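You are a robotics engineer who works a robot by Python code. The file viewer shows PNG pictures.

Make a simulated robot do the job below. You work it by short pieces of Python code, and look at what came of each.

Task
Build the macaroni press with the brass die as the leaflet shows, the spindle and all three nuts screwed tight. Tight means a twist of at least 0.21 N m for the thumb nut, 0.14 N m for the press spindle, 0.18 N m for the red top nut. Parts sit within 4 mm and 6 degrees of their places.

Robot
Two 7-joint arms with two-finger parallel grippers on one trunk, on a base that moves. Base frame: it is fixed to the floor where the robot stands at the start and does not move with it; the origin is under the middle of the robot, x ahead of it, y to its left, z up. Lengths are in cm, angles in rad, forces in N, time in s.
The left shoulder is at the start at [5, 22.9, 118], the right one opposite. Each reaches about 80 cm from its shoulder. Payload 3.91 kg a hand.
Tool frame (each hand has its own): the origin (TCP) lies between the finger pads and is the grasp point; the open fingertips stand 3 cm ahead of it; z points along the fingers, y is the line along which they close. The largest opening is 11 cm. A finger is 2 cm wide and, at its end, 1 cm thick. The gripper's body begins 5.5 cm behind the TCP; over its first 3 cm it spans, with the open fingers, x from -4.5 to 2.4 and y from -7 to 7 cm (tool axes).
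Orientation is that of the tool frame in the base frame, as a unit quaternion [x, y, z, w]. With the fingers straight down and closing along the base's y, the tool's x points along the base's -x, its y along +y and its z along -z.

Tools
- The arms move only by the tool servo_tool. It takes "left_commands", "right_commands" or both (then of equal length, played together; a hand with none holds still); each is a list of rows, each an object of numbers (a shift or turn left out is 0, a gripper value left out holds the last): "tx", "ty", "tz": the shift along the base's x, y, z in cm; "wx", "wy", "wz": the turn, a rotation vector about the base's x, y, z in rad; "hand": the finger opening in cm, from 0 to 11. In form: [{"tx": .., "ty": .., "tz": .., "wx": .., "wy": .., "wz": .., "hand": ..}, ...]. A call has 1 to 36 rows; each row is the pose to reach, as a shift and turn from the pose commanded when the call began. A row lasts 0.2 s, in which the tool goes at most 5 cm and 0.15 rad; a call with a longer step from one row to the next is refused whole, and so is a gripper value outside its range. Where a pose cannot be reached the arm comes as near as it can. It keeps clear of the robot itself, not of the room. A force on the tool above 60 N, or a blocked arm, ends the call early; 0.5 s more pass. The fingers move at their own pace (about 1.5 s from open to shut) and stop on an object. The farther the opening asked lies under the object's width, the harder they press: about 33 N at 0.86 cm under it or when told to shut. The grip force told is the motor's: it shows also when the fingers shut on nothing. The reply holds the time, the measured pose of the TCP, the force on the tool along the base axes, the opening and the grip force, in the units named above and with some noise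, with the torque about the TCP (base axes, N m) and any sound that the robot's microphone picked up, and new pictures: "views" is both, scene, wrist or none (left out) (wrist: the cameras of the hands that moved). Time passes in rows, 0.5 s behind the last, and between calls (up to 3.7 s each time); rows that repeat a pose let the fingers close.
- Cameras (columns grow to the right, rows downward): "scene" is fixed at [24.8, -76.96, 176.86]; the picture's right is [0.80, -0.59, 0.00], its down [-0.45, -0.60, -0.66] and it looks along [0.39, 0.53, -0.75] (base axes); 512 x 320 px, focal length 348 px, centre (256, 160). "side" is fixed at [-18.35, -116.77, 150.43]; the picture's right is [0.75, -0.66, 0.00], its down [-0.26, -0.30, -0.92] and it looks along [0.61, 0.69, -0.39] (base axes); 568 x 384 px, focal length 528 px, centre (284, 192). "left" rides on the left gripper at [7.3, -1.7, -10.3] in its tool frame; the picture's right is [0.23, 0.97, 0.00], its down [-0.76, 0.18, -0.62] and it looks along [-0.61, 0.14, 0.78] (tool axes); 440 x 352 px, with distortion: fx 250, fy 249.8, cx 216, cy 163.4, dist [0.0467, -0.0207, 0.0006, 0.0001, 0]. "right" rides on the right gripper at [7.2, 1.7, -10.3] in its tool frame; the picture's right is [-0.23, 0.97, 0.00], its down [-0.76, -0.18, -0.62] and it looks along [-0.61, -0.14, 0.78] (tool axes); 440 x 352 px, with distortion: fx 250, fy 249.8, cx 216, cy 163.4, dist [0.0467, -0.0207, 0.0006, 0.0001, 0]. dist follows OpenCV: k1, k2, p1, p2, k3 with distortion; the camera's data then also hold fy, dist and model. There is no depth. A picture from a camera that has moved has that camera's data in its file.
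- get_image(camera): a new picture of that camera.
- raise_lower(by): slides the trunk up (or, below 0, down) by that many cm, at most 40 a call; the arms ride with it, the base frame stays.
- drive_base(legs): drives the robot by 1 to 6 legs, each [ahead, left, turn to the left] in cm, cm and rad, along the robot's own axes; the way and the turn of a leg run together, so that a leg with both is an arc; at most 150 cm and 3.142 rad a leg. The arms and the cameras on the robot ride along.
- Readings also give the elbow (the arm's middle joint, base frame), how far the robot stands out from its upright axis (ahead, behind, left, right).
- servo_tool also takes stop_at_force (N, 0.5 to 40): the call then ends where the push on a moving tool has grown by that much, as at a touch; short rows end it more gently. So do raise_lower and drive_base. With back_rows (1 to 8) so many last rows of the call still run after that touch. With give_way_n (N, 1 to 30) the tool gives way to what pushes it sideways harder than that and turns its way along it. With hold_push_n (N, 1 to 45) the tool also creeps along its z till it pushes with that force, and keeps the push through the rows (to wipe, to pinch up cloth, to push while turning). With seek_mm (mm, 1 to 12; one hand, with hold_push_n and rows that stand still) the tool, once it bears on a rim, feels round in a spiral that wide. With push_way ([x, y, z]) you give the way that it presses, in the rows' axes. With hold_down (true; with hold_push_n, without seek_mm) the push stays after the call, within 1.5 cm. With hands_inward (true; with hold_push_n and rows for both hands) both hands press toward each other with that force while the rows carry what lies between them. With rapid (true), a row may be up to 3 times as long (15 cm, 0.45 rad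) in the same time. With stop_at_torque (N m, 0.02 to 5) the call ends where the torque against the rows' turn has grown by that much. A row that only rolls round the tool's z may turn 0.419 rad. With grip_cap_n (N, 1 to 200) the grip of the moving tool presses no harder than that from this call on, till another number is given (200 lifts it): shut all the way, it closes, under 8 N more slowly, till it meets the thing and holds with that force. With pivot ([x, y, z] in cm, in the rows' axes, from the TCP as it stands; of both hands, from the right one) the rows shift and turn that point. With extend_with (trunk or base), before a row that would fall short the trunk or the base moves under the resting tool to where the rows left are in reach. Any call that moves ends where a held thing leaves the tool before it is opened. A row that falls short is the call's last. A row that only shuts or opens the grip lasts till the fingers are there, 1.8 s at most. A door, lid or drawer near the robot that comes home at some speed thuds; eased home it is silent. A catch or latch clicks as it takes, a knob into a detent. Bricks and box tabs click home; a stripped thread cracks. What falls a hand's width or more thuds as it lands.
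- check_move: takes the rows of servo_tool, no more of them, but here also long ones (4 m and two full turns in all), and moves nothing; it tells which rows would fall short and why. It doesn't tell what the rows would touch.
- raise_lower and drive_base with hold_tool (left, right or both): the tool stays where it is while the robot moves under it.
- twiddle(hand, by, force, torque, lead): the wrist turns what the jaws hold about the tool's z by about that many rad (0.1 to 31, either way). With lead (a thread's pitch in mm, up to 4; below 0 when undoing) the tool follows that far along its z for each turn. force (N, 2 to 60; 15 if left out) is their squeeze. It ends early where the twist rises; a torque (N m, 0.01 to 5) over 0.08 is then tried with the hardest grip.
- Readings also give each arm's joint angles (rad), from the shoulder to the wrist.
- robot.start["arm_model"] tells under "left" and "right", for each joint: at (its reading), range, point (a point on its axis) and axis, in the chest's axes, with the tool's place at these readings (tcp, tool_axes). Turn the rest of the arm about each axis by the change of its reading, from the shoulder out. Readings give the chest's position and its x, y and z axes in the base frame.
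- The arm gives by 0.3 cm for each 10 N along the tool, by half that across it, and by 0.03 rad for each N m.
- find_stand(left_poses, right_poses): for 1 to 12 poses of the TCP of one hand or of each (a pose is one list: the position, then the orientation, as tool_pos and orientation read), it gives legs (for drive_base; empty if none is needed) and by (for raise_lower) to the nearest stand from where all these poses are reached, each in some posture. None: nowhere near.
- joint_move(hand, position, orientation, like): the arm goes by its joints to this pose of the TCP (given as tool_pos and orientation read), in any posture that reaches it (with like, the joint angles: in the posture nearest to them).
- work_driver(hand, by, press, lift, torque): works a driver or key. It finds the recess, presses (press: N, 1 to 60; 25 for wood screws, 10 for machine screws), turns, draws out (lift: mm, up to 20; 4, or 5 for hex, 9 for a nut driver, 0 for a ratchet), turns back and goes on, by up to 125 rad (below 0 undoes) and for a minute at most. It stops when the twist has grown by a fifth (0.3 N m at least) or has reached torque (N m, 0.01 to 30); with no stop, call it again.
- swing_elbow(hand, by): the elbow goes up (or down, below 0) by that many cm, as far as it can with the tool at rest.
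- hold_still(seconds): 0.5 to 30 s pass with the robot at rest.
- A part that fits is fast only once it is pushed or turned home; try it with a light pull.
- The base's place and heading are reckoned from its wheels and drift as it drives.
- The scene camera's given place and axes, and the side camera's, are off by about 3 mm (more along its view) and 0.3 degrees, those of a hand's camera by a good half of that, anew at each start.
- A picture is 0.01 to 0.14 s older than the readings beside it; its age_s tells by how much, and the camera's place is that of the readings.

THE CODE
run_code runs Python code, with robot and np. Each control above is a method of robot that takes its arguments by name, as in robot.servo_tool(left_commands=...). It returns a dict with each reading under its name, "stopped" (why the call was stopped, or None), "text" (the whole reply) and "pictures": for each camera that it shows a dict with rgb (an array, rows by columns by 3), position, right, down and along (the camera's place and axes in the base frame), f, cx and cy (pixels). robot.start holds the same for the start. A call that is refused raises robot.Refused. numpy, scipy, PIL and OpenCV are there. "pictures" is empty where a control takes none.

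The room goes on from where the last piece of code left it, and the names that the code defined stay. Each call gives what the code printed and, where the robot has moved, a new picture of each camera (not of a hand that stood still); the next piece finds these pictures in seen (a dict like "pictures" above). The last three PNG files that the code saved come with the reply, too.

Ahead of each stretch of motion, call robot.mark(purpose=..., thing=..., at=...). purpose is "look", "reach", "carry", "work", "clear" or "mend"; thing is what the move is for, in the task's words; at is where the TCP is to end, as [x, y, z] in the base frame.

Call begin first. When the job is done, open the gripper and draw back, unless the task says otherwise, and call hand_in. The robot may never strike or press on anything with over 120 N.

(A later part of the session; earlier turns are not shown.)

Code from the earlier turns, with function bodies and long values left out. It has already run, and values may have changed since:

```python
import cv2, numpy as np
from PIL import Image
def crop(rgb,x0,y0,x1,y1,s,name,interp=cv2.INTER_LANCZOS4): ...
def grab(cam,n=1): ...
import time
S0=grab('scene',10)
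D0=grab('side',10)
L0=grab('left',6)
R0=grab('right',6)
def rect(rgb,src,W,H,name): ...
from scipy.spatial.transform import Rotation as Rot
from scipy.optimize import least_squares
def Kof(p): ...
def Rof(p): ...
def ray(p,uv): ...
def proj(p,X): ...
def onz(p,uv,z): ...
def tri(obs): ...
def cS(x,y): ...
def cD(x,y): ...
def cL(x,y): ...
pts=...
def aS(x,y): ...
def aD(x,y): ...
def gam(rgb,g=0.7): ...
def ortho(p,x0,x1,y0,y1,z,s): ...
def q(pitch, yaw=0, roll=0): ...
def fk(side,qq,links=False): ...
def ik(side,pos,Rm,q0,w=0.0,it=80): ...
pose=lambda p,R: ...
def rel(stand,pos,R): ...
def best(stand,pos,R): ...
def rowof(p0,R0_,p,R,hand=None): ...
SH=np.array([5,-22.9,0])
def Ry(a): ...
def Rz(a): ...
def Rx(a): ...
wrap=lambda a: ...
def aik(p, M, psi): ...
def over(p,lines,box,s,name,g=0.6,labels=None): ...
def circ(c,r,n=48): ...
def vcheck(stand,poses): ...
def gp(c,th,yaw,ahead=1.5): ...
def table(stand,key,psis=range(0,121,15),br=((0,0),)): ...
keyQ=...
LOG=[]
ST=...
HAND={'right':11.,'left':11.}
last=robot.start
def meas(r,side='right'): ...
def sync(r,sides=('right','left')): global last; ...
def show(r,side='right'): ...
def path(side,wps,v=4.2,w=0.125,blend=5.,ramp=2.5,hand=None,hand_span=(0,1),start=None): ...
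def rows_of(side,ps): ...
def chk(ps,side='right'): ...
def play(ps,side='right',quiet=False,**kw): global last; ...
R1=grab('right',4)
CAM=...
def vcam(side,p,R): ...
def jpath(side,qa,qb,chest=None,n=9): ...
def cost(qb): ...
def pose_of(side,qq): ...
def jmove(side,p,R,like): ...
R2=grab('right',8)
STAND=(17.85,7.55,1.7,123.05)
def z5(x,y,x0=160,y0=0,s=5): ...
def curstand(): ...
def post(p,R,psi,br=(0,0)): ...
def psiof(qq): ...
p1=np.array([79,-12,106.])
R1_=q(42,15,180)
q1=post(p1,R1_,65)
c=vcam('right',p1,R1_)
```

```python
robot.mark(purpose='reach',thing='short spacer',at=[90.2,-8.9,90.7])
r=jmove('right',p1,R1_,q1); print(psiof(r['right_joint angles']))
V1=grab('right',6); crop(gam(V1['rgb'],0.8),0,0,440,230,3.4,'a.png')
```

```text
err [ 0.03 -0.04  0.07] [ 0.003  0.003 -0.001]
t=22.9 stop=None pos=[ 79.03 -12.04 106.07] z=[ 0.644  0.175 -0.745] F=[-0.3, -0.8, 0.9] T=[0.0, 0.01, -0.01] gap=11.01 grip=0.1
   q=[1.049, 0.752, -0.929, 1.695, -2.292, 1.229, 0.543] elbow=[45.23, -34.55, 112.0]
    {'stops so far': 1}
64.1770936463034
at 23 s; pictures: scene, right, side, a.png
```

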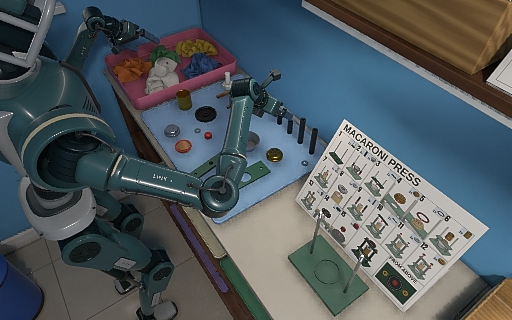

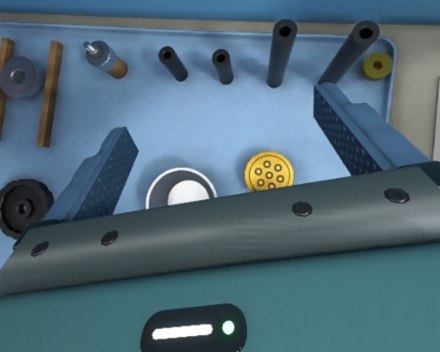

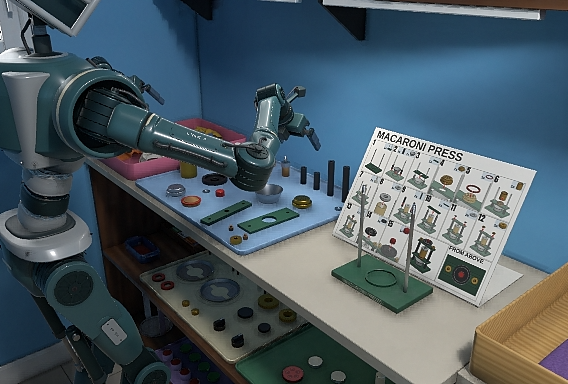

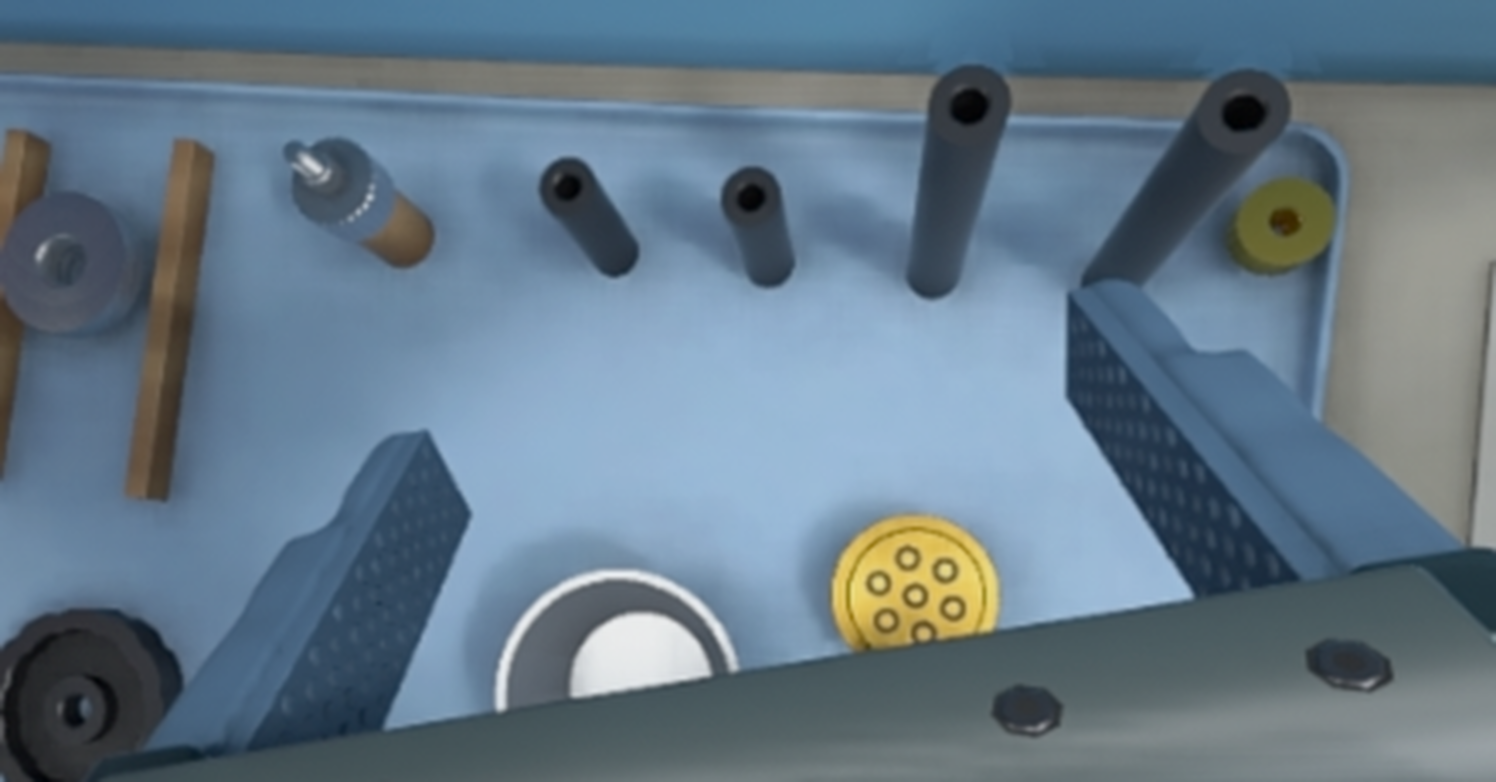

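```python
def camtool(p,r,side='right'):
    pm,Rm=meas(r,side); M=Rm.as_matrix(); return M.T@(p['position']-pm),Rof(p)@M
for p,r in ((R0,robot.start),(R1,LOG[1]),(R2,LOG[-2]),(V1,LOG[-1])):
    c,A=camtool(p,r); print(c,A.round(4).tolist())
ct=vcam('right',np.zeros(3),Rot.identity())
obs=[cL(428,431),cL(471,514),cL(1067,293),cL(1066,397)]
for uv,X in zip(obs,([1,-5.5,3],[-1,-5.5,3],[1,5.5,3],[-1,5.5,3])): print(uv,proj(ct,X),onz(ct,uv,3.0))
for k,uv in {'s1':cL(567,186),'s2':cL(751,196),'l1':cL(968,106),'l2':cL(1243,112),'die':cL(916,595),'wheel':cL(76,709),'spindle':cL(294,151),'lid':cL(61,260)}.items():
    X,_=tri(pts[k]); print(k,X,'V1 on z',onz(V1,uv,X[2]),'joint',*tri(pts[k]+[(V1,uv)]))
print(tri([(R2,z5(475,771)),(V1,cL(916,595))]),tri([(R2,z5(1294,453)),(V1,cL(76,709))]))
print(onz(V1,cL(1285,221),87.6))
```

```text
[  7.27   1.5  -10.36] [[-0.2268, 0.9739, 0.0003], [-0.7614, -0.1771, -0.6236], [-0.6073, -0.1417, 0.7818]]
[  7.09   1.61 -10.37] [[-0.2259, 0.9742, 0.001], [-0.7621, -0.1761, -0.623], [-0.6068, -0.1415, 0.7822]]
[  7.071   1.479 -10.45 ] [[-0.2278, 0.9737, 0.0007], [-0.7624, -0.1779, -0.6222], [-0.6058, -0.1423, 0.7828]]
[  7.221   1.828 -10.295] [[-0.2262, 0.9741, -0.0003], [-0.7617, -0.1771, -0.6233], [-0.6072, -0.1408, 0.782]]
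[125.529 126.412] [123.102 125.465] [ 0.907 -5.388  3.   ]
[138.176 150.824] [137.127 151.651] [-0.954 -5.406  3.   ]
[313.471  85.824] [310.631  84.876] [0.91  5.648 3.   ]
[313.176 116.412] [310.397 117.282] [-0.979  5.657  3.   ]
s1 [91.397 -2.237 91.16 ] V1 on z [91.027 -2.949 91.16 ] joint [90.812 -2.959 91.643] [array([0.5, 0.7]), array([-0.3, -0.5]), array([-1.6, -0.1])]
s2 [91.258 -8.339 91.006] V1 on z [90.879 -9.29  91.006] joint [90.531 -9.201 91.654] [array([0.5, 0.8]), array([-0.1, -0.7]), array([-1.9,  0.4])]
l1 [ 91.002 -14.638  96.58 ] V1 on z [ 90.648 -15.654  96.58 ] joint [ 90.236 -15.449  97.225] [array([0.5, 0.8]), array([-0.2, -0.8]), array([-2. ,  0.5])]
l2 [ 90.797 -20.905  96.617] V1 on z [ 90.407 -22.054  96.617] joint [ 89.999 -21.663  97.291] [array([0.4, 0.8]), array([-0.2, -0.9]), array([-2.1,  0.4])]
die [ 78.379 -15.348  88.294] V1 on z [ 78.195 -15.859  88.294] joint [ 78.13  -15.717  88.595] [array([0.4, 0.4]), array([-0.1, -0.4]), array([-1.1,  0.4])]
wheel [70.553 17.602 87.219] V1 on z [70.522 17.565 87.219] joint [70.532 17.575 87.236] [array([0.6, 0.4]), array([-0.5, -0.4]), array([ 0.3, -0.3]), array([-0.2, -0.1])]
spindle [91.155  6.216 92.723] V1 on z [91.246  6.09  92.723] joint [91.199  6.194 92.703] [array([0.4, 0.1]), array([-0.2,  0. ]), array([-0.7,  0.5])]
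lid [89.558 21.118 87.107] V1 on z [89.216 20.779 87.107] joint [89.217 20.658 87.353] [array([0.4, 0.5]), array([-0.5, -0.2]), array([-0.9, -0.6])]
(array([ 78.188, -15.791,  89.004]), [array([-0.1,  0. ]), array([-0.3,  0. ])]) (array([70.513, 17.463, 87.215]), [array([0.4, 0.1]), array([0.7, 0.1])])
[ 91.773 -26.836  87.6  ]
at 23 s; pictures: none, as the robot has not moved
```

```python
VIEWS={'S':(S0,'scene',None),'D':(D0,'side',None),'L0':(L0,'left',0),'R0':(R0,'right',0),'R2':(R2,'right',1),'V1':(V1,'right',1)}
CURST=1
nm={id(v[0]):k for k,v in VIEWS.items()}
OBS=[]
for k,o in pts.items():
    if k in('rednut','peg1','die','wheel','rodLtop','rodRtop','barrel','piston','bowl','lid'): sg=0.7
    else: sg=0.4
    for p,uv in o: OBS.append((k,nm[id(p)],np.array(uv),sg))
for k,uv in {'nut1':z5(229,123),'pl h1':z5(383,321),'pl h2':z5(402,484),'pl h3':z5(416,628),'bar h1':z5(664,80),'bar h2':z5(693,276),'bar h3':z5(717,443),'wash1':z5(1169,298),'wash2':z5(320,869),'die':z5(475,771),'wheel':z5(1294,453),'rodLbase':z5(523,256,0,80,6),'rodRbase':z5(178,308,0,80,6),'ring':z5(350,277,0,80,6),'leafBL':z5(1040,356,0,80,6),'leafBR':z5(57,513,0,80,6),'c1':z5(524,74,0,80,6),'c3':z5(210,443,0,80,6)}.items(): OBS.append((k,'R2',uv,0.4))
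for k,uv in {'s1':cL(567,186),'s2':cL(751,196),'l1':cL(968,106),'l2':cL(1243,112),'die':cL(916,595),'wheel':cL(76,709),'spindle':cL(294,151),'lid':cL(61,260)}.items(): OBS.append((k,'V1',uv,0.35))
FING=[(cL(428,431),[.93,-5.505,3]),(cL(471,514),[-.93,-5.505,3]),(cL(1067,293),[.93,5.505,3]),(cL(1066,397),[-.93,5.505,3])]
CAM['right']=(np.array([7.2,1.65,-10.35]),Rof(R0)@Rot.from_quat([0,1,0,0]).as_matrix())
CAL={}
def adj(p,d6):
    o=dict(p); R=Rof(p); o['position']=p['position']+d6[:3]@R; R=Rot.from_rotvec(d6[3:]).as_matrix()@R
    o['right'],o['down'],o['along']=R; return o
def planar(p,d3,c=np.array([60.,-25,0])):
    o=dict(p); Q=Rz(d3[2]); o['position']=c+Q@(p['position']-c)+[d3[0],d3[1],0]
    for k in('right','down','along'): o[k]=Q@p[k]
    return o
def fproj(p,X):
    c=(X-p['position'])@np.array([p['right'],p['down'],p['along']]).T; x,y=c[:,0]/c[:,2],c[:,1]/c[:,2]
    if 'dist' in p:
        k1,k2,p1_,p2_,_=p['dist']; r2=x*x+y*y; f=1+k1*r2+k2*r2*r2
        x,y=x*f+2*p1_*x*y+p2_*(r2+2*x*x),y*f+p1_*(r2+2*y*y)+2*p2_*x*y
    return np.c_[p['f']*x+p['cx'],p.get('fy',p['f'])*y+p['cy']]
PT={}; CONS=[]; PIX0=np.zeros(2)
def BA(verbose=True):
    global CAL,PT,AV
    names=sorted({o[0] for o in OBS}); ix={k:i for i,k in enumerate(names)}
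    blocks={'scene':np.r_[.3,.3,.6,.005,.005,.005],'side':np.r_[.3,.3,.6,.005,.005,.005],'left':np.r_[.17,.17,.3,.003,.003,.003],'right':np.r_[.17,.17,.3,.003,.003,.003]}
    for k,(p,c,st) in VIEWS.items():
        if st is not None: blocks['v'+k]=np.r_[.06,.06,.06,.001,.001,.001]
        if st!=CURST: blocks['st%d'%(st or 0)]=np.r_[.6,.6,.01]
    off={};n=0
    for k,s in blocks.items(): off[k]=slice(n,n+len(s)); n+=len(s)
    sig=np.concatenate(list(blocks.values()))
    X0=np.array([PT[k] if k in PT else (tri([(VIEWS[o[1]][0],o[2]) for o in OBS if o[0]==k])[0]) for k in names])
    by={k:[o for o in OBS if o[1]==k] for k in VIEWS}
    by={k:(np.array([ix[o[0]] for o in v]),np.array([o[2] for o in v]),np.array([o[3] for o in v])) for k,v in by.items() if v}
    ct=vcam('right',np.zeros(3),Rot.identity())
    def views(x):
        out={}
        for k,(p,c,st) in VIEWS.items():
            p=adj(p,x[off[c]]+(x[off['v'+k]] if st is not None else 0))
            out[k]=planar(p,x[off['st%d'%(st or 0)]]) if st!=CURST else p
        return out
    def f(z):
        x=z[:n]*sig; X=z[n:].reshape(-1,3); V=views(x); r=[z[:n]]
        for k,(i,uv,s) in by.items(): r.append(((fproj(V[k],X[i])-uv)/s[:,None]).ravel())
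        r.append(((fproj(adj(ct,x[off['right']]),np.array([a[1] for a in FING]))-np.array([a[0] for a in FING]))/0.8).ravel())
        D={k:X[i] for k,i in ix.items()}
        for c in CONS: r.append(np.atleast_1d(c(D)))
        return np.concatenate(r)
    z0=np.r_[np.concatenate([CAL.get(k,np.zeros(len(s)))/s for k,s in blocks.items()]),X0.ravel()]
    o=least_squares(f,z0,loss='soft_l1',f_scale=1.5,max_nfev=15)
    x=o.x[:n]*sig; CAL={k:x[s] for k,s in off.items()}; PT={k:o.x[n:].reshape(-1,3)[i] for k,i in ix.items()}; AV=views(x)
    if verbose:
        for k in blocks:
            if k[0]!='v': print(k,CAL[k].round(4))
        print('rms',np.sqrt(np.mean(o.fun**2)))
        for ob in OBS:
            e=fproj(AV[ob[1]],PT[ob[0]][None])[0]-ob[2]
            if np.abs(e).max()>2.2*ob[3]: print('  outlier',ob[0],ob[1],e.round(1))
CONS=[lambda D:(D['s1'][2]-D['s2'][2])/.02,lambda D:(D['l1'][2]-D['l2'][2])/.02,lambda D:(D['wash1'][2]-D['wash2'][2])/.03,lambda D:(D['rodLbase'][2]-D['rodRbase'][2])/.03,
 lambda D:(D['bar h1'][2]-D['bar h3'][2])/.03,lambda D:(D['pl h1'][2]-D['pl h3'][2])/.03,lambda D:(D['leafBL'][2]-D['leafBR'][2])/.05,lambda D:(D['rodLtop']-D['rodLbase'])[:2]/.05,lambda D:(D['rodRtop']-D['rodRbase'])[:2]/.05,lambda D:(D['rodLtop'][2]-D['rodRtop'][2])/.03]
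t=time.time();BA();print(time.time()-t)
for k,v in PT.items(): print(k,v.round(2))
```

```text
scene [ 0.078 -0.145  0.568  0.002  0.    -0.003]
side [-0.051  0.115  0.256 -0.002  0.001  0.002]
left [ 0.044 -0.01   0.116 -0.    -0.001  0.   ]
right [-0.103 -0.043  0.071 -0.    -0.002 -0.001]
st0 [ 0.146 -0.107 -0.002]
rms 0.4175802121948401
  outlier c1 R2 [-0.1  1. ]
3.7437610626220703
bar h1 [52.25 -6.64 87.37]
bar h2 [58.73 -5.65 87.37]
bar h3 [65.27 -4.68 87.38]
barrel [67.07 27.21 92.42]
bowl [73.81 -5.95 89.74]
c1 [ 57.78 -47.08  87.03]
c2 [ 57.23 -65.74  87.1 ]
c3 [ 68.92 -66.38  87.25]
die [ 78.24 -15.77  88.82]
l1 [ 90.23 -15.53  97.32]
l2 [ 90.02 -21.71  97.32]
leafBL [ 72.06 -33.78  86.25]
leafBR [ 71.5  -75.74  86.24]
leafTL [ 87.01 -33.83 112.35]
leafTR [ 86.26 -75.87 112.46]
lid [88.97 19.87 87.85]
nut1 [ 50.47 -21.01  87.83]
peg1 [ 53.84 -14.38  87.51]
piston [87.73 27.42 93.03]
pl h1 [ 58.01 -16.87  87.19]
pl h2 [ 64.57 -17.07  86.95]
pl h3 [ 71.13 -17.4   87.19]
rednut [64.99  6.53 87.68]
ring [ 63.26 -56.68  87.58]
rodLbase [ 63.61 -50.2   87.49]
rodLtop [ 63.6  -50.19 107.89]
rodRbase [ 63.09 -63.36  87.49]
rodRtop [ 63.08 -63.35 107.9 ]
s1 [90.7  -3.21 91.88]
s2 [90.48 -9.39 91.88]
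seal [55.09  7.07 87.42]
spindle [91.06  5.79 93.08]
wash1 [63.46 11.68 86.55]
wash2 [ 84.7  -24.18  86.55]
wheel [70.61 17.43 87.27]
at 23 s; pictures: none, as the robot has not moved
```

```python
def cam(side='right',n=5,st=None):
    p=grab(side,n); a=adj(p,CAL[side]); a['raw']=p; a['tool']=meas(last,side); return a
g,Rg=gp([90.48,-9.39,90.3],45,8); zt=Rg.as_matrix()[:,2]
pre=g-5.5*zt+[0,0,0.8]
ps=path('right',[(pre,Rg)],hand=3.8); print(len(ps),chk(ps))
r=play(ps)
V2=cam(); over(V2,[(circ(PT[k],0.9),(255,255,0)) for k in('s1','s2','l1','l2')],(60,0,400,200),4,'a.png',0.7)
```

```text
6 every row is in reach
   err [-0.138 -0.031  0.06 ] [-0.002  0.003 -0.004]
t=24.4 stop=None pos=[ 85.44 -10.11  96.11] z=[ 0.698  0.094 -0.71 ] F=[0.0, -0.3, 0.5] T=[0.02, -0.02, 0.02] gap=3.81 grip=0.1
   q=[0.972, 0.52, -1.0, 1.312, -2.555, 0.981, 0.627] elbow=[47.61, -28.44, 108.02]
    {"right joints allow a turn about the tool's z of": [2.793, -4.538], 'stops so far': 1}
at 24 s; pictures: scene, right, side, a.png
```

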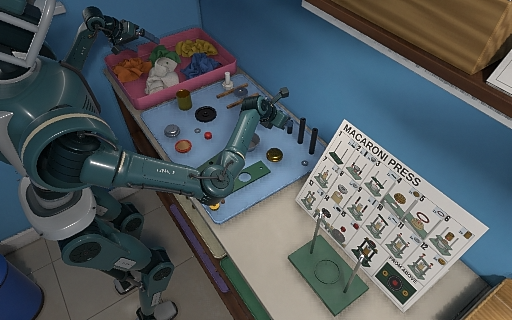

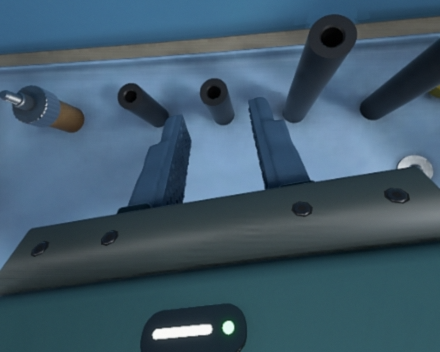

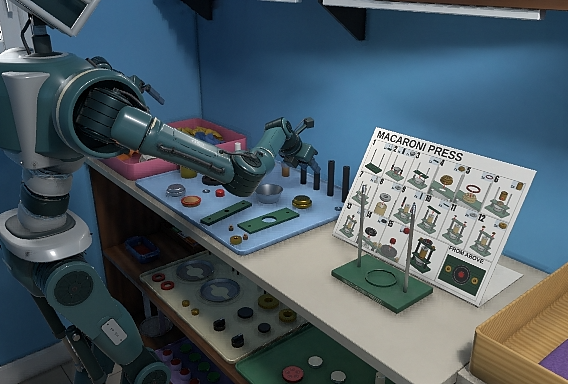

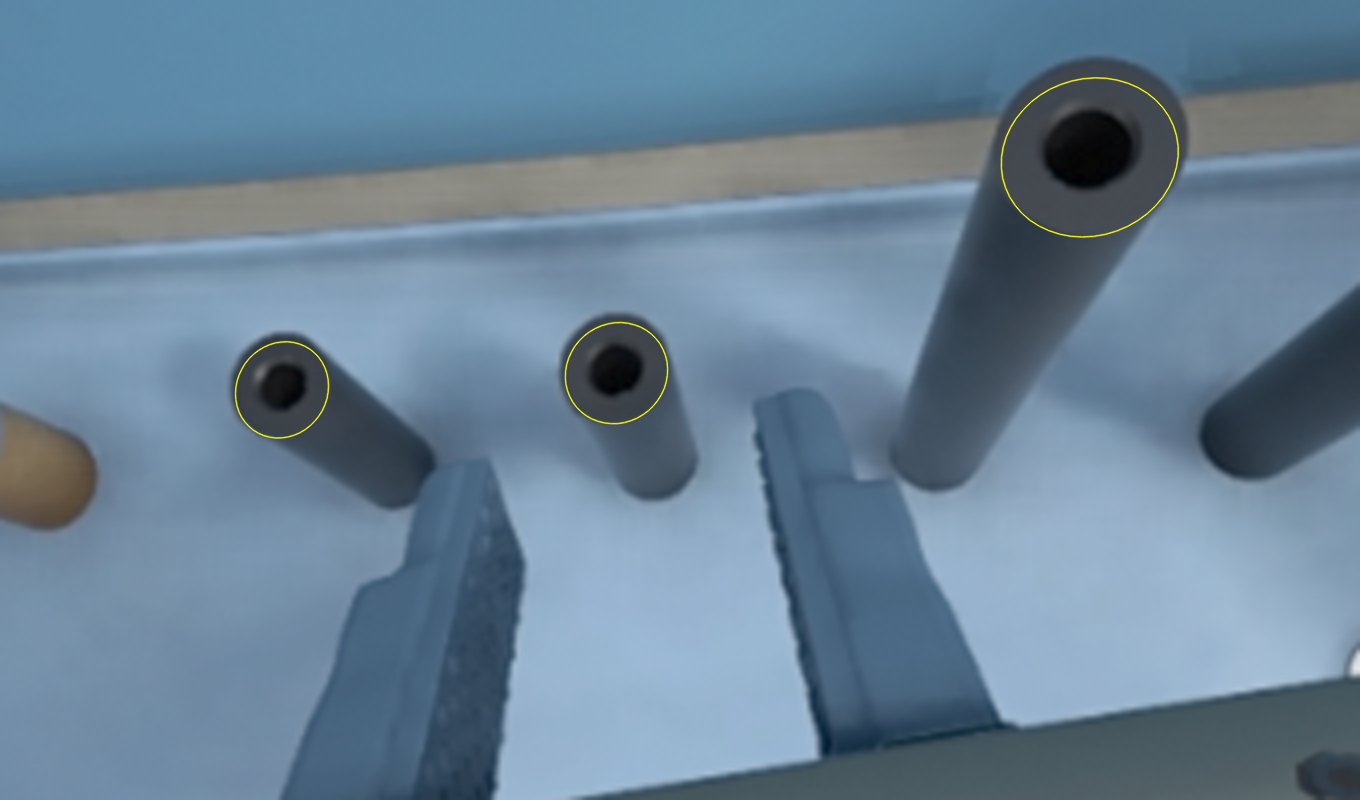

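```python
from scipy.ndimage import map_coordinates,gaussian_filter1d
def fitcirc(p,c,r,dr=0.25,ang=(0,360),fixr=False,sign=0,n=72,N=None,verbose=True):
    """edge fit of a level circle (or one with normal N) about c; angles in degrees about z"""
    c=np.array(c,float); im=p['rgb'].astype(float)
    if N is None: e1,e2=np.array([1.,0,0]),np.array([0,1.,0])
    else: e1=np.cross([0,1,0],N); e1/=np.linalg.norm(e1); e2=np.cross(N,e1)
    angs=ang if hasattr(ang[0],'__len__') else [ang]
    a=np.radians(np.concatenate([np.arange(x,y,360/n) for x,y in angs])); U=np.cos(a)[:,None]*e1+np.sin(a)[:,None]*e2
    for it in range(3):
        t=np.linspace(-dr,dr,41)*(1 if it==0 else .7); X=c+U[:,None]*(r+t)[None,:,None]
        uv=fproj(p,X.reshape(-1,3)); v=np.stack([map_coordinates(im[...,k],[uv[:,1],uv[:,0]],order=3,mode='nearest') for k in range(3)],-1).reshape(len(a),-1,3)
        g=gaussian_filter1d(v,1.5,axis=1,order=1); G=np.linalg.norm(g,axis=2) if sign==0 else np.maximum(0,sign*g.sum(2))
        i=G.argmax(1); ok=(i>1)&(i<39); w=np.sqrt(G.max(1)/ (G.max()+1e-9))*ok; d=t[i]
        J=np.c_[np.cos(a),np.sin(a)] if fixr else np.c_[np.cos(a),np.sin(a),np.ones(len(a))]
        o=least_squares(lambda x:w*(J@x-d),np.zeros(J.shape[1]),loss='cauchy',f_scale=0.02)
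        c=c+o.x[0]*e1+o.x[1]*e2
        if not fixr: r+=o.x[2]
    if verbose: print('   circle',c.round(3),'r',round(r,3),'res',np.median(np.abs(J@o.x-d)[ok]).round(3),'n',ok.sum())
    return c,r
def addview(name,V,feats,sg=0.3):
    VIEWS[name]=(V.get('raw',V),'right',CURST)
    for k,uv in feats.items(): OBS.append((k,name,np.array(uv),sg))
f={}
for k,an in(('s1',(-60,170)),('s2',(-110,130)),('l1',(-130,110))):
    c,rr=fitcirc(V2,PT[k],0.95,ang=an); f[k]=proj(V2,c)
addview('V2',V2,f); BA()
print({k:PT[k].round(2) for k in('s1','s2','l1','l2','rodLtop','rodRtop')})
```

```text
circle [90.794 -3.199 91.876] r 0.983 res 0.004 n 46
   circle [90.568 -9.366 91.875] r 0.984 res 0.009 n 48
   circle [ 90.36  -15.543  97.323] r 0.999 res 0.007 n 48
scene [ 0.075 -0.147  0.527  0.002  0.    -0.003]
side [-0.051  0.122  0.205 -0.002  0.001  0.002]
left [ 0.046 -0.007  0.108 -0.    -0.001  0.   ]
right [-0.102 -0.04   0.072 -0.    -0.002 -0.001]
st0 [ 0.159 -0.108 -0.002]
rms 0.4181798381495528
  outlier c1 R2 [-0.1  1. ]
{'s1': array([90.74, -3.21, 91.88]), 's2': array([90.51, -9.38, 91.88]), 'l1': array([ 90.28, -15.53,  97.34]), 'l2': array([ 90.06, -21.71,  97.34]), 'rodLtop': array([ 63.62, -50.2 , 107.9 ]), 'rodRtop': array([ 63.1 , -63.36, 107.9 ])}
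at 24 s; pictures: none, as the robot has not moved
```

```python
def grip(h,n=1,**kw):
    r=robot.servo_tool(right_commands=[dict(hand=float(h))]*n,**kw); HAND['right']=h; sync(r,()); show(r); return r
g,Rg=gp([90.56,-9.37,90.3],45,8)
robot.mark(purpose='reach',thing='short spacer',at=list(g))
r=play(path('right',[(g,Rg)],v=2.5))
r=grip(1.4)
V3=cam(); c,rr=fitcirc(V3,[90.55,-9.37,91.8],0.98,ang=(-110,130))
over(V3,[(circ(c,rr),(255,255,0))],(120,40,320,200),6,'a.png',0.7)
RB=q(45,-25,180); hB=Rot.from_euler('z',-25,degrees=True).apply([1,0,0])
stopB=np.array([63.1,-63.36,115.2])-hB*(1.06+5)
ps=path('right',[(g+[0,0,7],Rg),([80,-14,110],q(45,4,180)),([65,-38,117],q(45,-12,180)),(stopB,RB)],blend=[4,8,10]); print(len(ps),chk(ps))
```

```text
err [-0.04   0.068 -0.121] [-0.001  0.003 -0.001]
t=25.7 stop=None pos=[89.47 -9.45 91.24] z=[ 0.698  0.097 -0.71 ] F=[-0.2, 0.8, 0.8] T=[0.0, 0.0, 0.05] gap=3.81 grip=0.1
   q=[1.0, 0.365, -1.023, 0.962, -2.536, 0.789, 0.513] elbow=[49.18, -24.18, 107.76]
    {"right joints allow a turn about the tool's z of": [2.793, -4.363], 'stops so far': 1}
t=26.6 stop=None pos=[89.5  -9.32 91.38] z=[ 0.698  0.1   -0.709] F=[-1.1, 2.1, 0.4] T=[0.1, -0.01, 0.07] gap=1.88 grip=15.9
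   q=[1.0, 0.365, -1.021, 0.96, -2.529, 0.784, 0.508] elbow=[49.38, -23.96, 107.77]
    {"right joints allow a turn about the tool's z of": [2.793, -4.363], 'stops so far': 1}
   circle [90.533 -9.517 91.8  ] r 1.048 res 0.017 n 48
21 every row is in reach
at 27 s; pictures: scene, right, side, a.png
```

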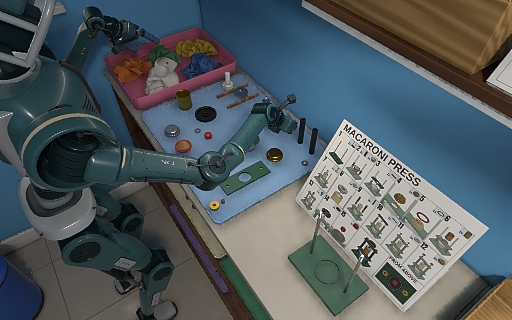

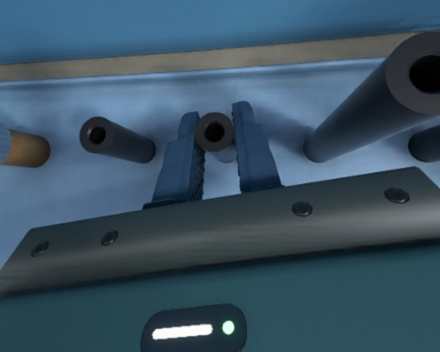

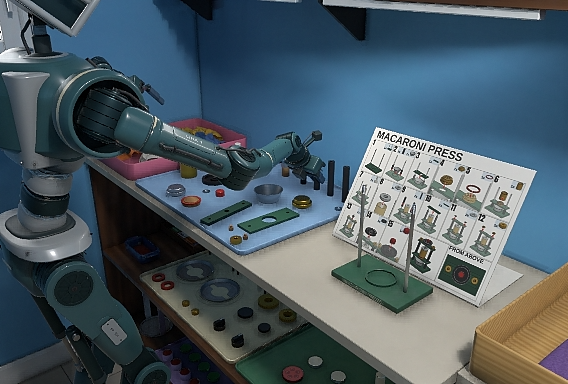

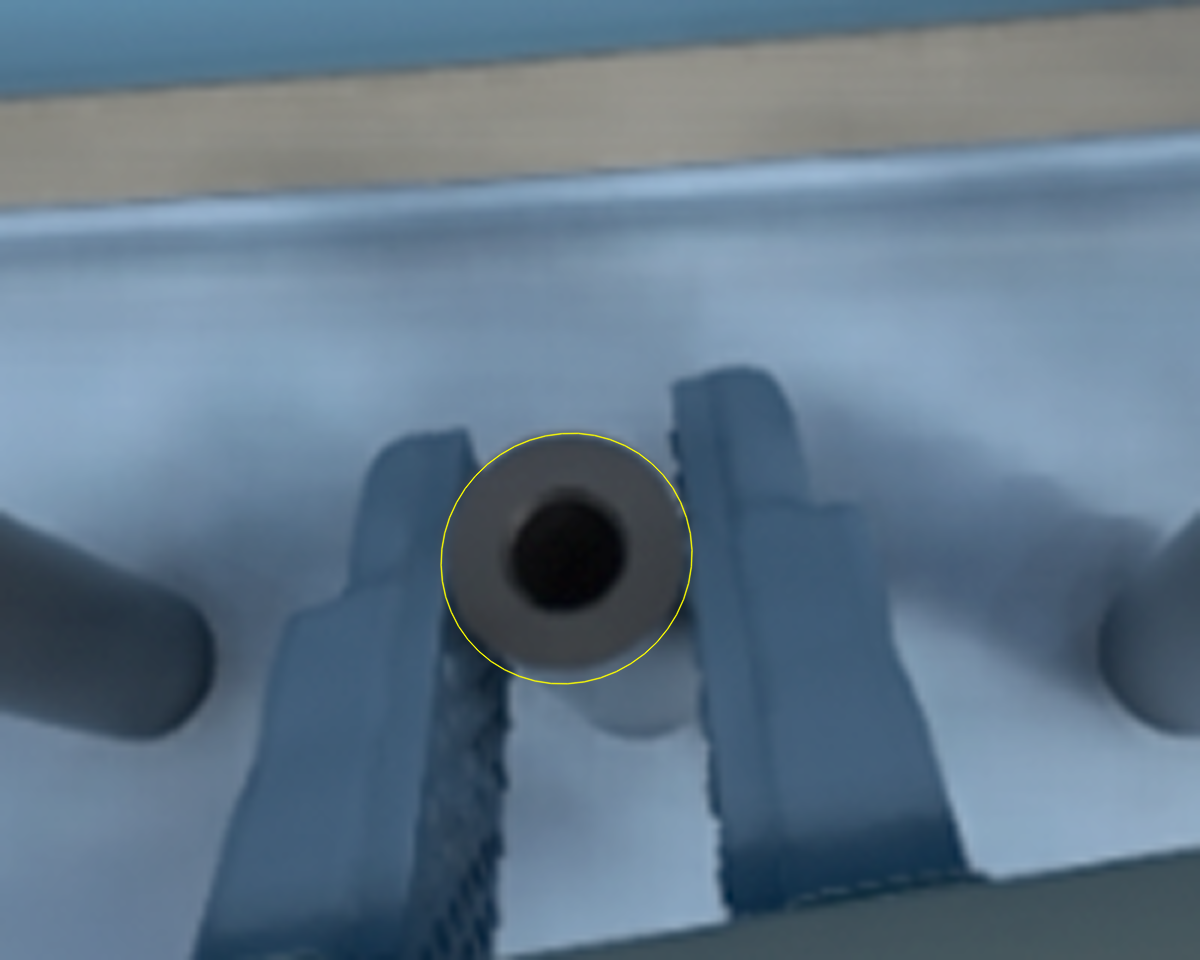

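```python
robot.mark(purpose='carry',thing='short spacer onto the far rod',at=[62.1,-62.9,92.5])
r=play(ps)
V4=cam(n=8)
over(V4,[([PT['rodRtop']],(255,255,0)),([PT['rodRbase']],(255,255,0)),([PT['rodLtop']],(255,255,0)),([PT['rodLbase']],(255,255,0))],(0,0,440,230),3.4,'a.png',0.8)
over(V4,[([PT['rodRtop']],(255,255,0))],(170,60,270,170),10,'b.png',0.8)
```

```text
err [ 0.112 -0.041  0.08 ] [-0.004  0.    -0.002]
t=31.2 stop=None pos=[ 57.72 -60.84 115.28] z=[ 0.64  -0.303 -0.706] F=[-0.9, 0.4, 0.7] T=[-0.01, 0.0, 0.01] gap=1.88 grip=15.8
   q=[0.908, 1.944, -0.993, 1.573, -1.511, 0.745, 0.232] elbow=[17.3, -44.68, 129.61]
    {"right joints allow a turn about the tool's z of": [2.793, -3.142], 'stops so far': 1}
at 31 s; pictures: scene, right, side, a.png, b.png
```

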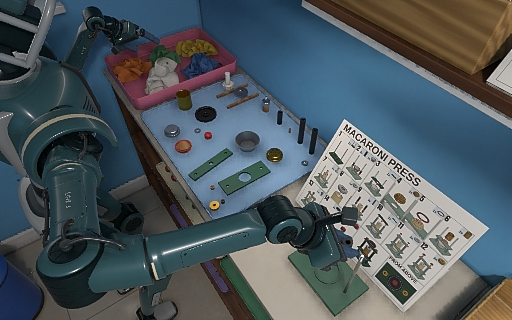

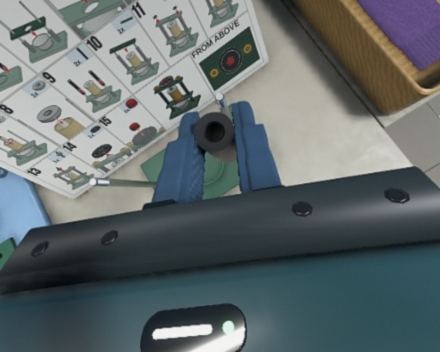

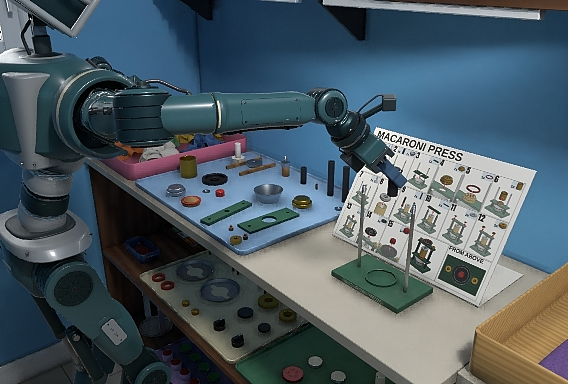

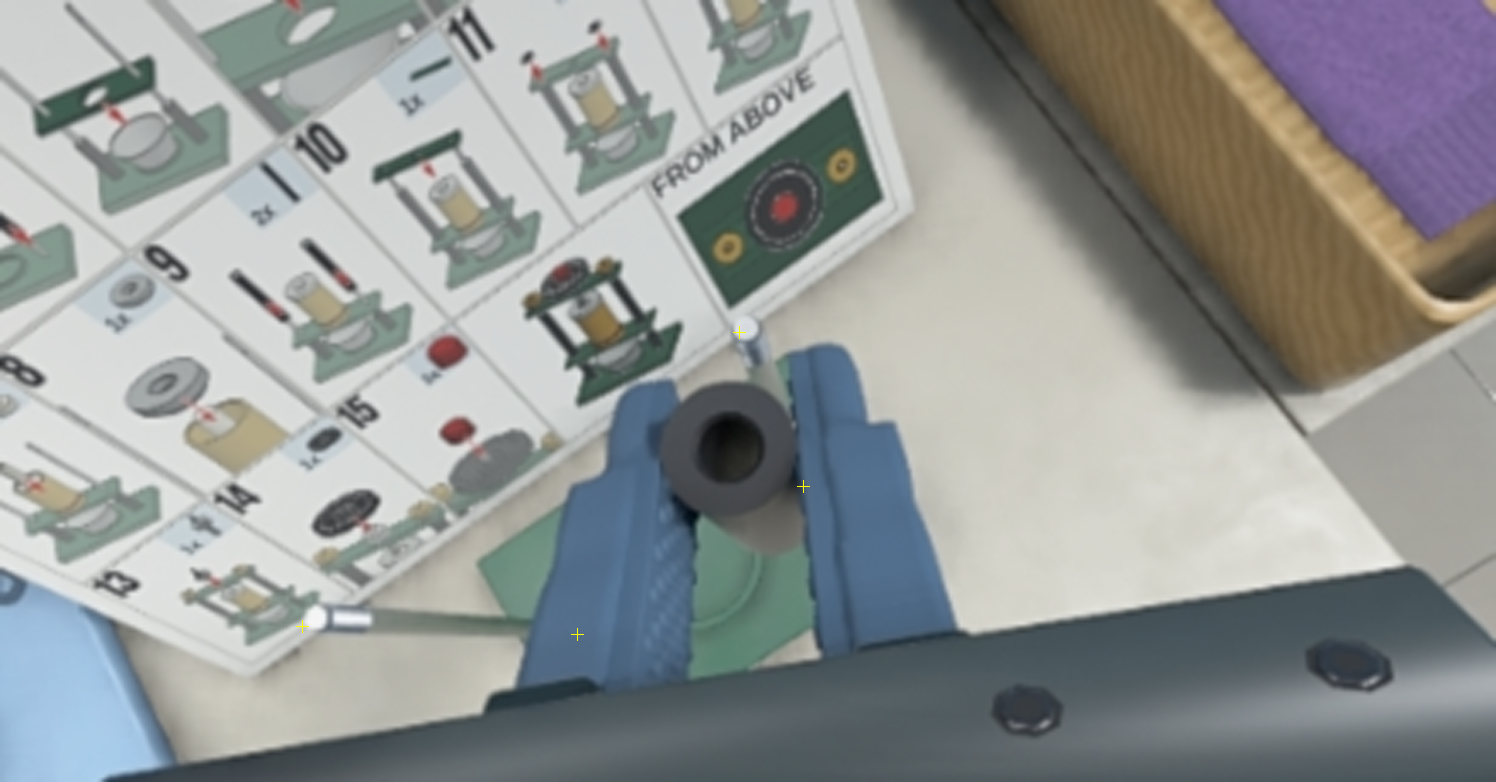

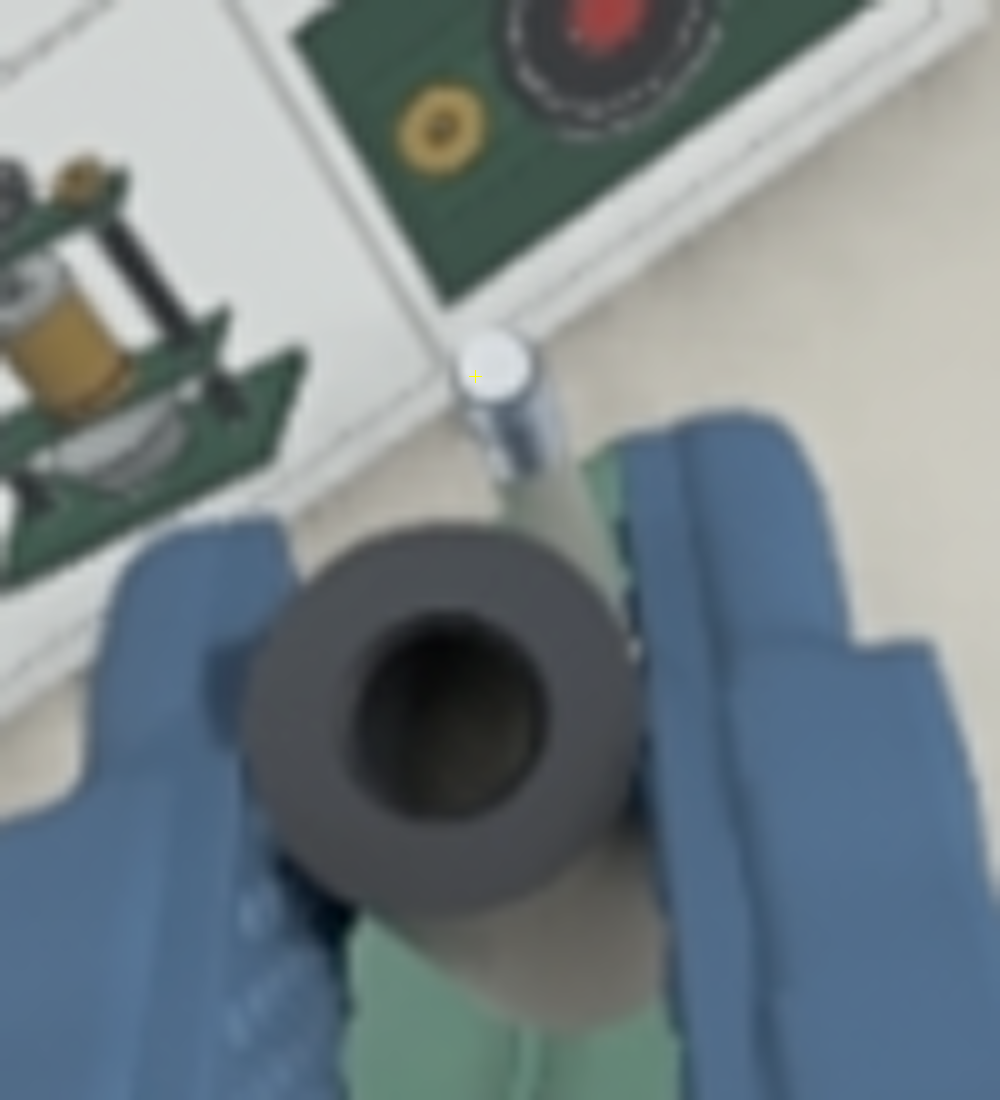

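```python
OBS[:]=[o for o in OBS if not(o[0] in('rodLtop','rodRtop'))]
OBS+=[('rodLtop','S',aS(181,510),.8),('rodRtop','S',aS(388,730),.8),('rodLtop','D',aD(221,351),.8),('rodRtop','D',aD(472,441),.8)]
addview('V4',V4,{'rodRtop':z5(494,366,170,60,10),'rodLtop':cL(315,618)},0.25)
OBS+=[('leafBL','V4',cL(251,677),.5),('leafBR','V4',cL(915,209),.5)]
CONS.append(lambda D:(np.linalg.norm(D['rodLtop']-D['rodRtop'])-np.linalg.norm(D['pl h1']-D['pl h3'])/2-np.linalg.norm(D['bar h1']-D['bar h3'])/2)/.04)
BA(); print({k:PT[k].round(2) for k in('rodLtop','rodRtop','rodLbase','rodRbase','ring','c1')},np.linalg.norm(PT['rodLtop']-PT['rodRtop']))
V4a=AV['V4']; print(V4a['position']-V4['position'])
tp,Rt=ST['right']
c,rr=fitcirc(V4a,onz(V4a,z5(441,720,170,60,10),115.7),0.98,dr=0.12); print('top rel',c-tp)
for L_ in (5.0,5.5):
    cb,rb=fitcirc(V4a,c-[0,0,L_],rr,dr=0.3,ang=(135,215),fixr=True); print(cb-c)
over(V4a,[(circ(c,rr),(255,255,0)),(circ(c-[0,0,5.5],rr),(255,0,0)),(circ(PT['rodRtop'],0.4),(0,255,0)),(circ(PT['rodRtop']-[0,0,5],0.4),(0,255,0))],(170,60,270,170),10,'b.png',0.8)
over(V4a,[(circ(PT['rodLtop']-[0,0,h],0.4),(255,0,0)) for h in(0,3,8,14)],(70,160,170,200),14,'a.png',0.8)
crop(gam(grab('side',4)['rgb']),370,150,440,240,10,'c.png')
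```

```text
scene [ 0.109 -0.09   0.381  0.001  0.    -0.003]
side [ 0.003  0.266 -0.021 -0.003  0.001  0.002]
left [ 0.089 -0.005  0.165 -0.    -0.001 -0.   ]
right [-0.11  -0.026  0.065 -0.001 -0.002  0.   ]
st0 [ 0.115 -0.175  0.   ]
rms 0.4176100163150116
  outlier c1 R2 [-0.1  1. ]
{'rodLtop': array([ 63.7 , -50.36, 107.58]), 'rodRtop': array([ 63.2 , -63.53, 107.59]), 'rodLbase': array([ 63.7 , -50.35,  87.34]), 'rodRbase': array([ 63.2 , -63.54,  87.34]), 'ring': array([ 63.35, -56.82,  87.45]), 'c1': array([ 57.84, -47.2 ,  86.89])} 13.179227112797875
[-0.018  0.04   0.029]
   circle [ 58.641 -61.484 115.7  ] r 1.013 res 0.013 n 72
top rel [ 1.034 -0.685  0.5  ]
   circle [ 58.607 -61.489 110.7  ] r 1.013 res 0.013 n 16
[-0.034 -0.006 -5.   ]
   circle [ 58.694 -61.437 110.2  ] r 1.013 res 0.019 n 16
[ 0.052  0.047 -5.5  ]
at 31 s; pictures: b.png, a.png, c.png
```

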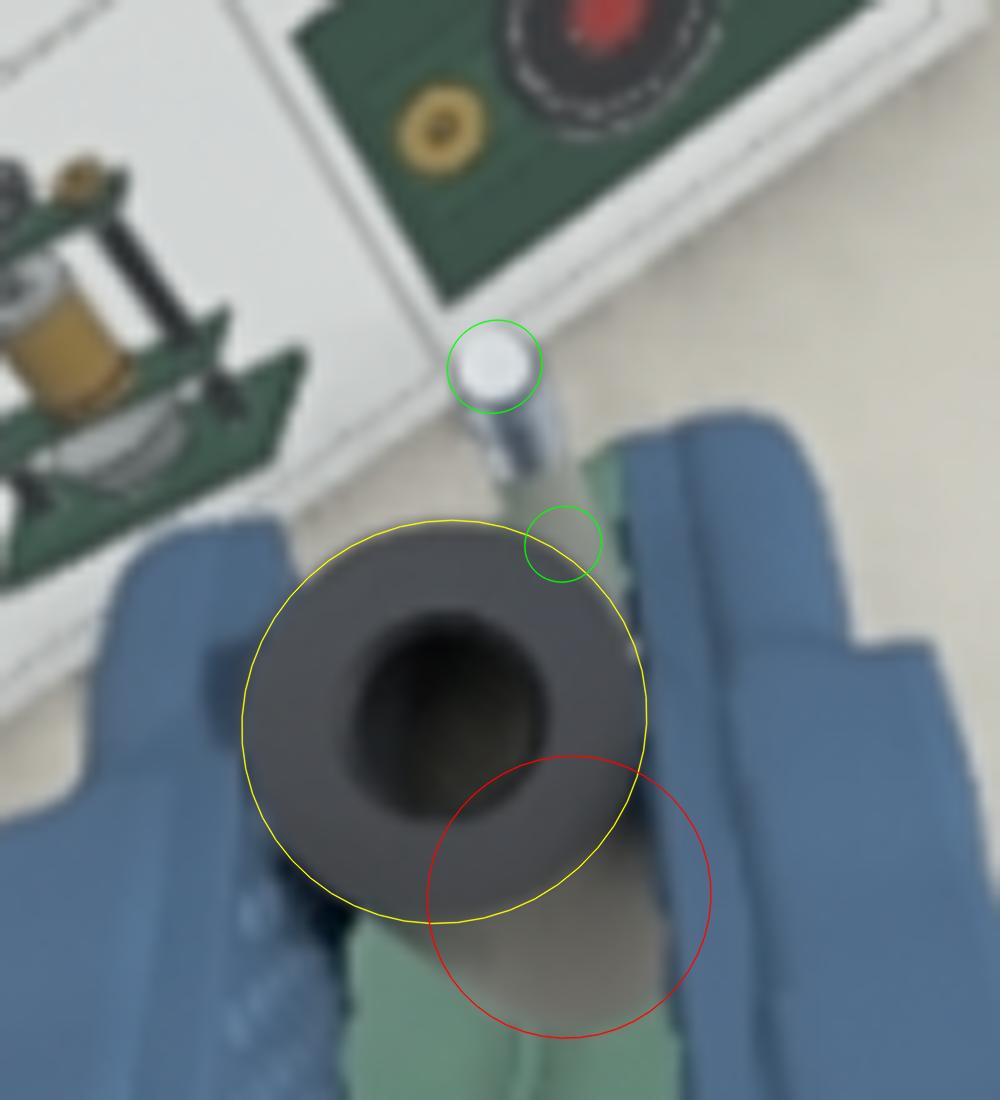

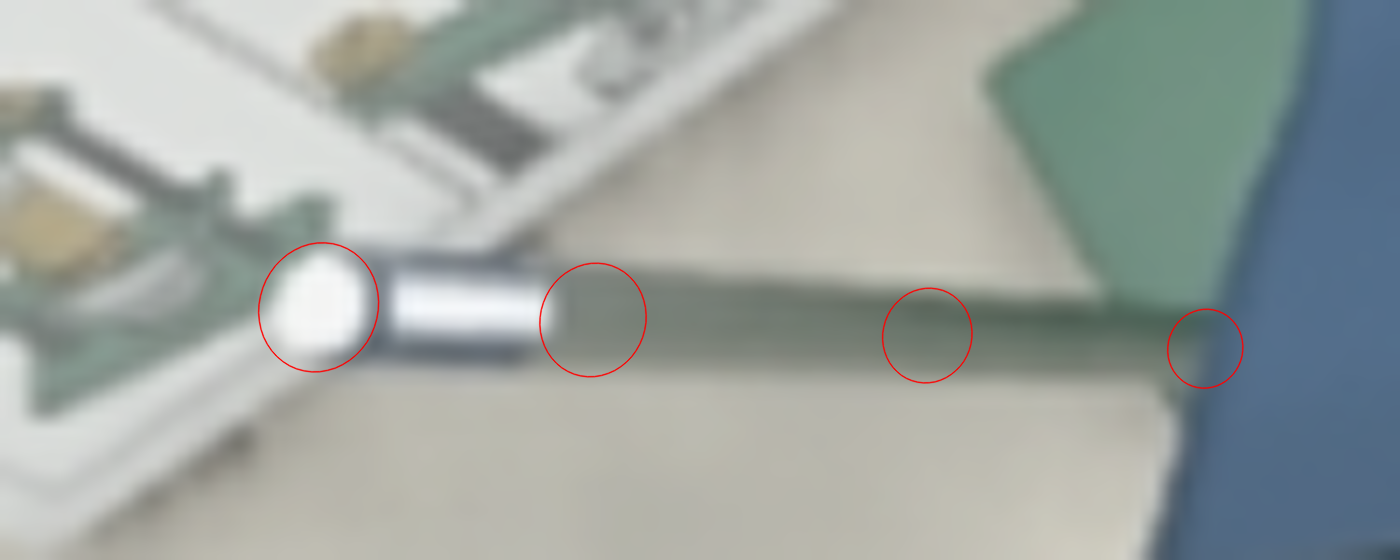

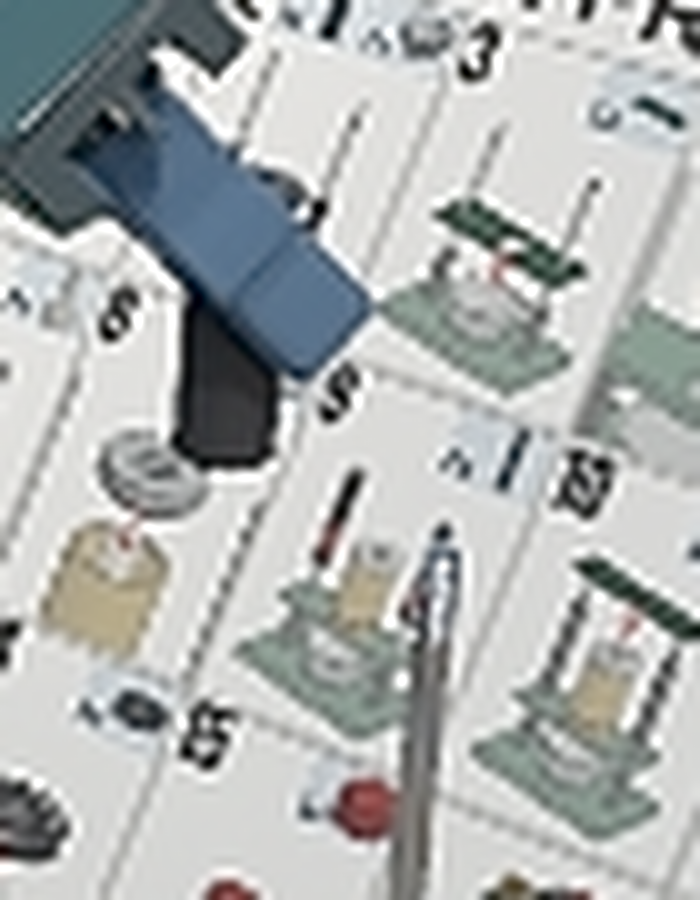

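```python
tp,Rt=ST['right']
sp_top=onz(V4a,proj(V4a,c),115.82); off=sp_top-tp
tgt=np.r_[PT['rodRtop'][:2]-off[:2],tp[2]-2.0]; print(off,tgt)
ps=path('right',[(tgt+[0,0,0.8],Rt),(tgt,Rt)],v=3,blend=1.5)
print(chk(ps+path('right',[(tgt-[0,0,21],Rt)],start=(tgt,Rt))))
r=play(ps)
V5=cam(n=6)
over(V5,[(circ(PT['rodLtop']-[0,0,h],0.4),(255,0,0)) for h in(0,3,8)]+[(circ(PT['rodRtop']-[0,0,h],0.4),(0,255,0)) for h in(0,3,8)],(30,90,290,240),5.5,'a.png',0.8)
D5=grab('side',4);S5=grab('scene',4)
a=cv2.resize(gam(D5['rgb'])[165:245,385:445],None,fx=10,fy=10,interpolation=cv2.INTER_CUBIC);b=cv2.resize(gam(S5['rgb'])[220:300,330:390],None,fx=10,fy=10,interpolation=cv2.INTER_CUBIC)
Image.fromarray(np.hstack([a,b])).save('b.png')
```

```text
[ 0.999 -0.685  0.62 ] [ 62.204 -62.847 113.2  ]
every row is in reach
   err [0.006 0.047 0.04 ] [-0.003 -0.     0.001]
t=32.6 stop=None pos=[ 62.21 -62.8  113.24] z=[ 0.641 -0.3   -0.706] F=[-0.4, -0.2, -1.1] T=[0.01, 0.03, 0.03] gap=1.88 grip=16.3
   q=[0.86, 1.749, -0.892, 1.374, -1.585, 0.791, 0.182] elbow=[22.01, -46.13, 126.19]
    {"right joints allow a turn about the tool's z of": [2.793, -3.142], 'stops so far': 1}
at 33 s; pictures: scene, right, side, a.png, b.png
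```

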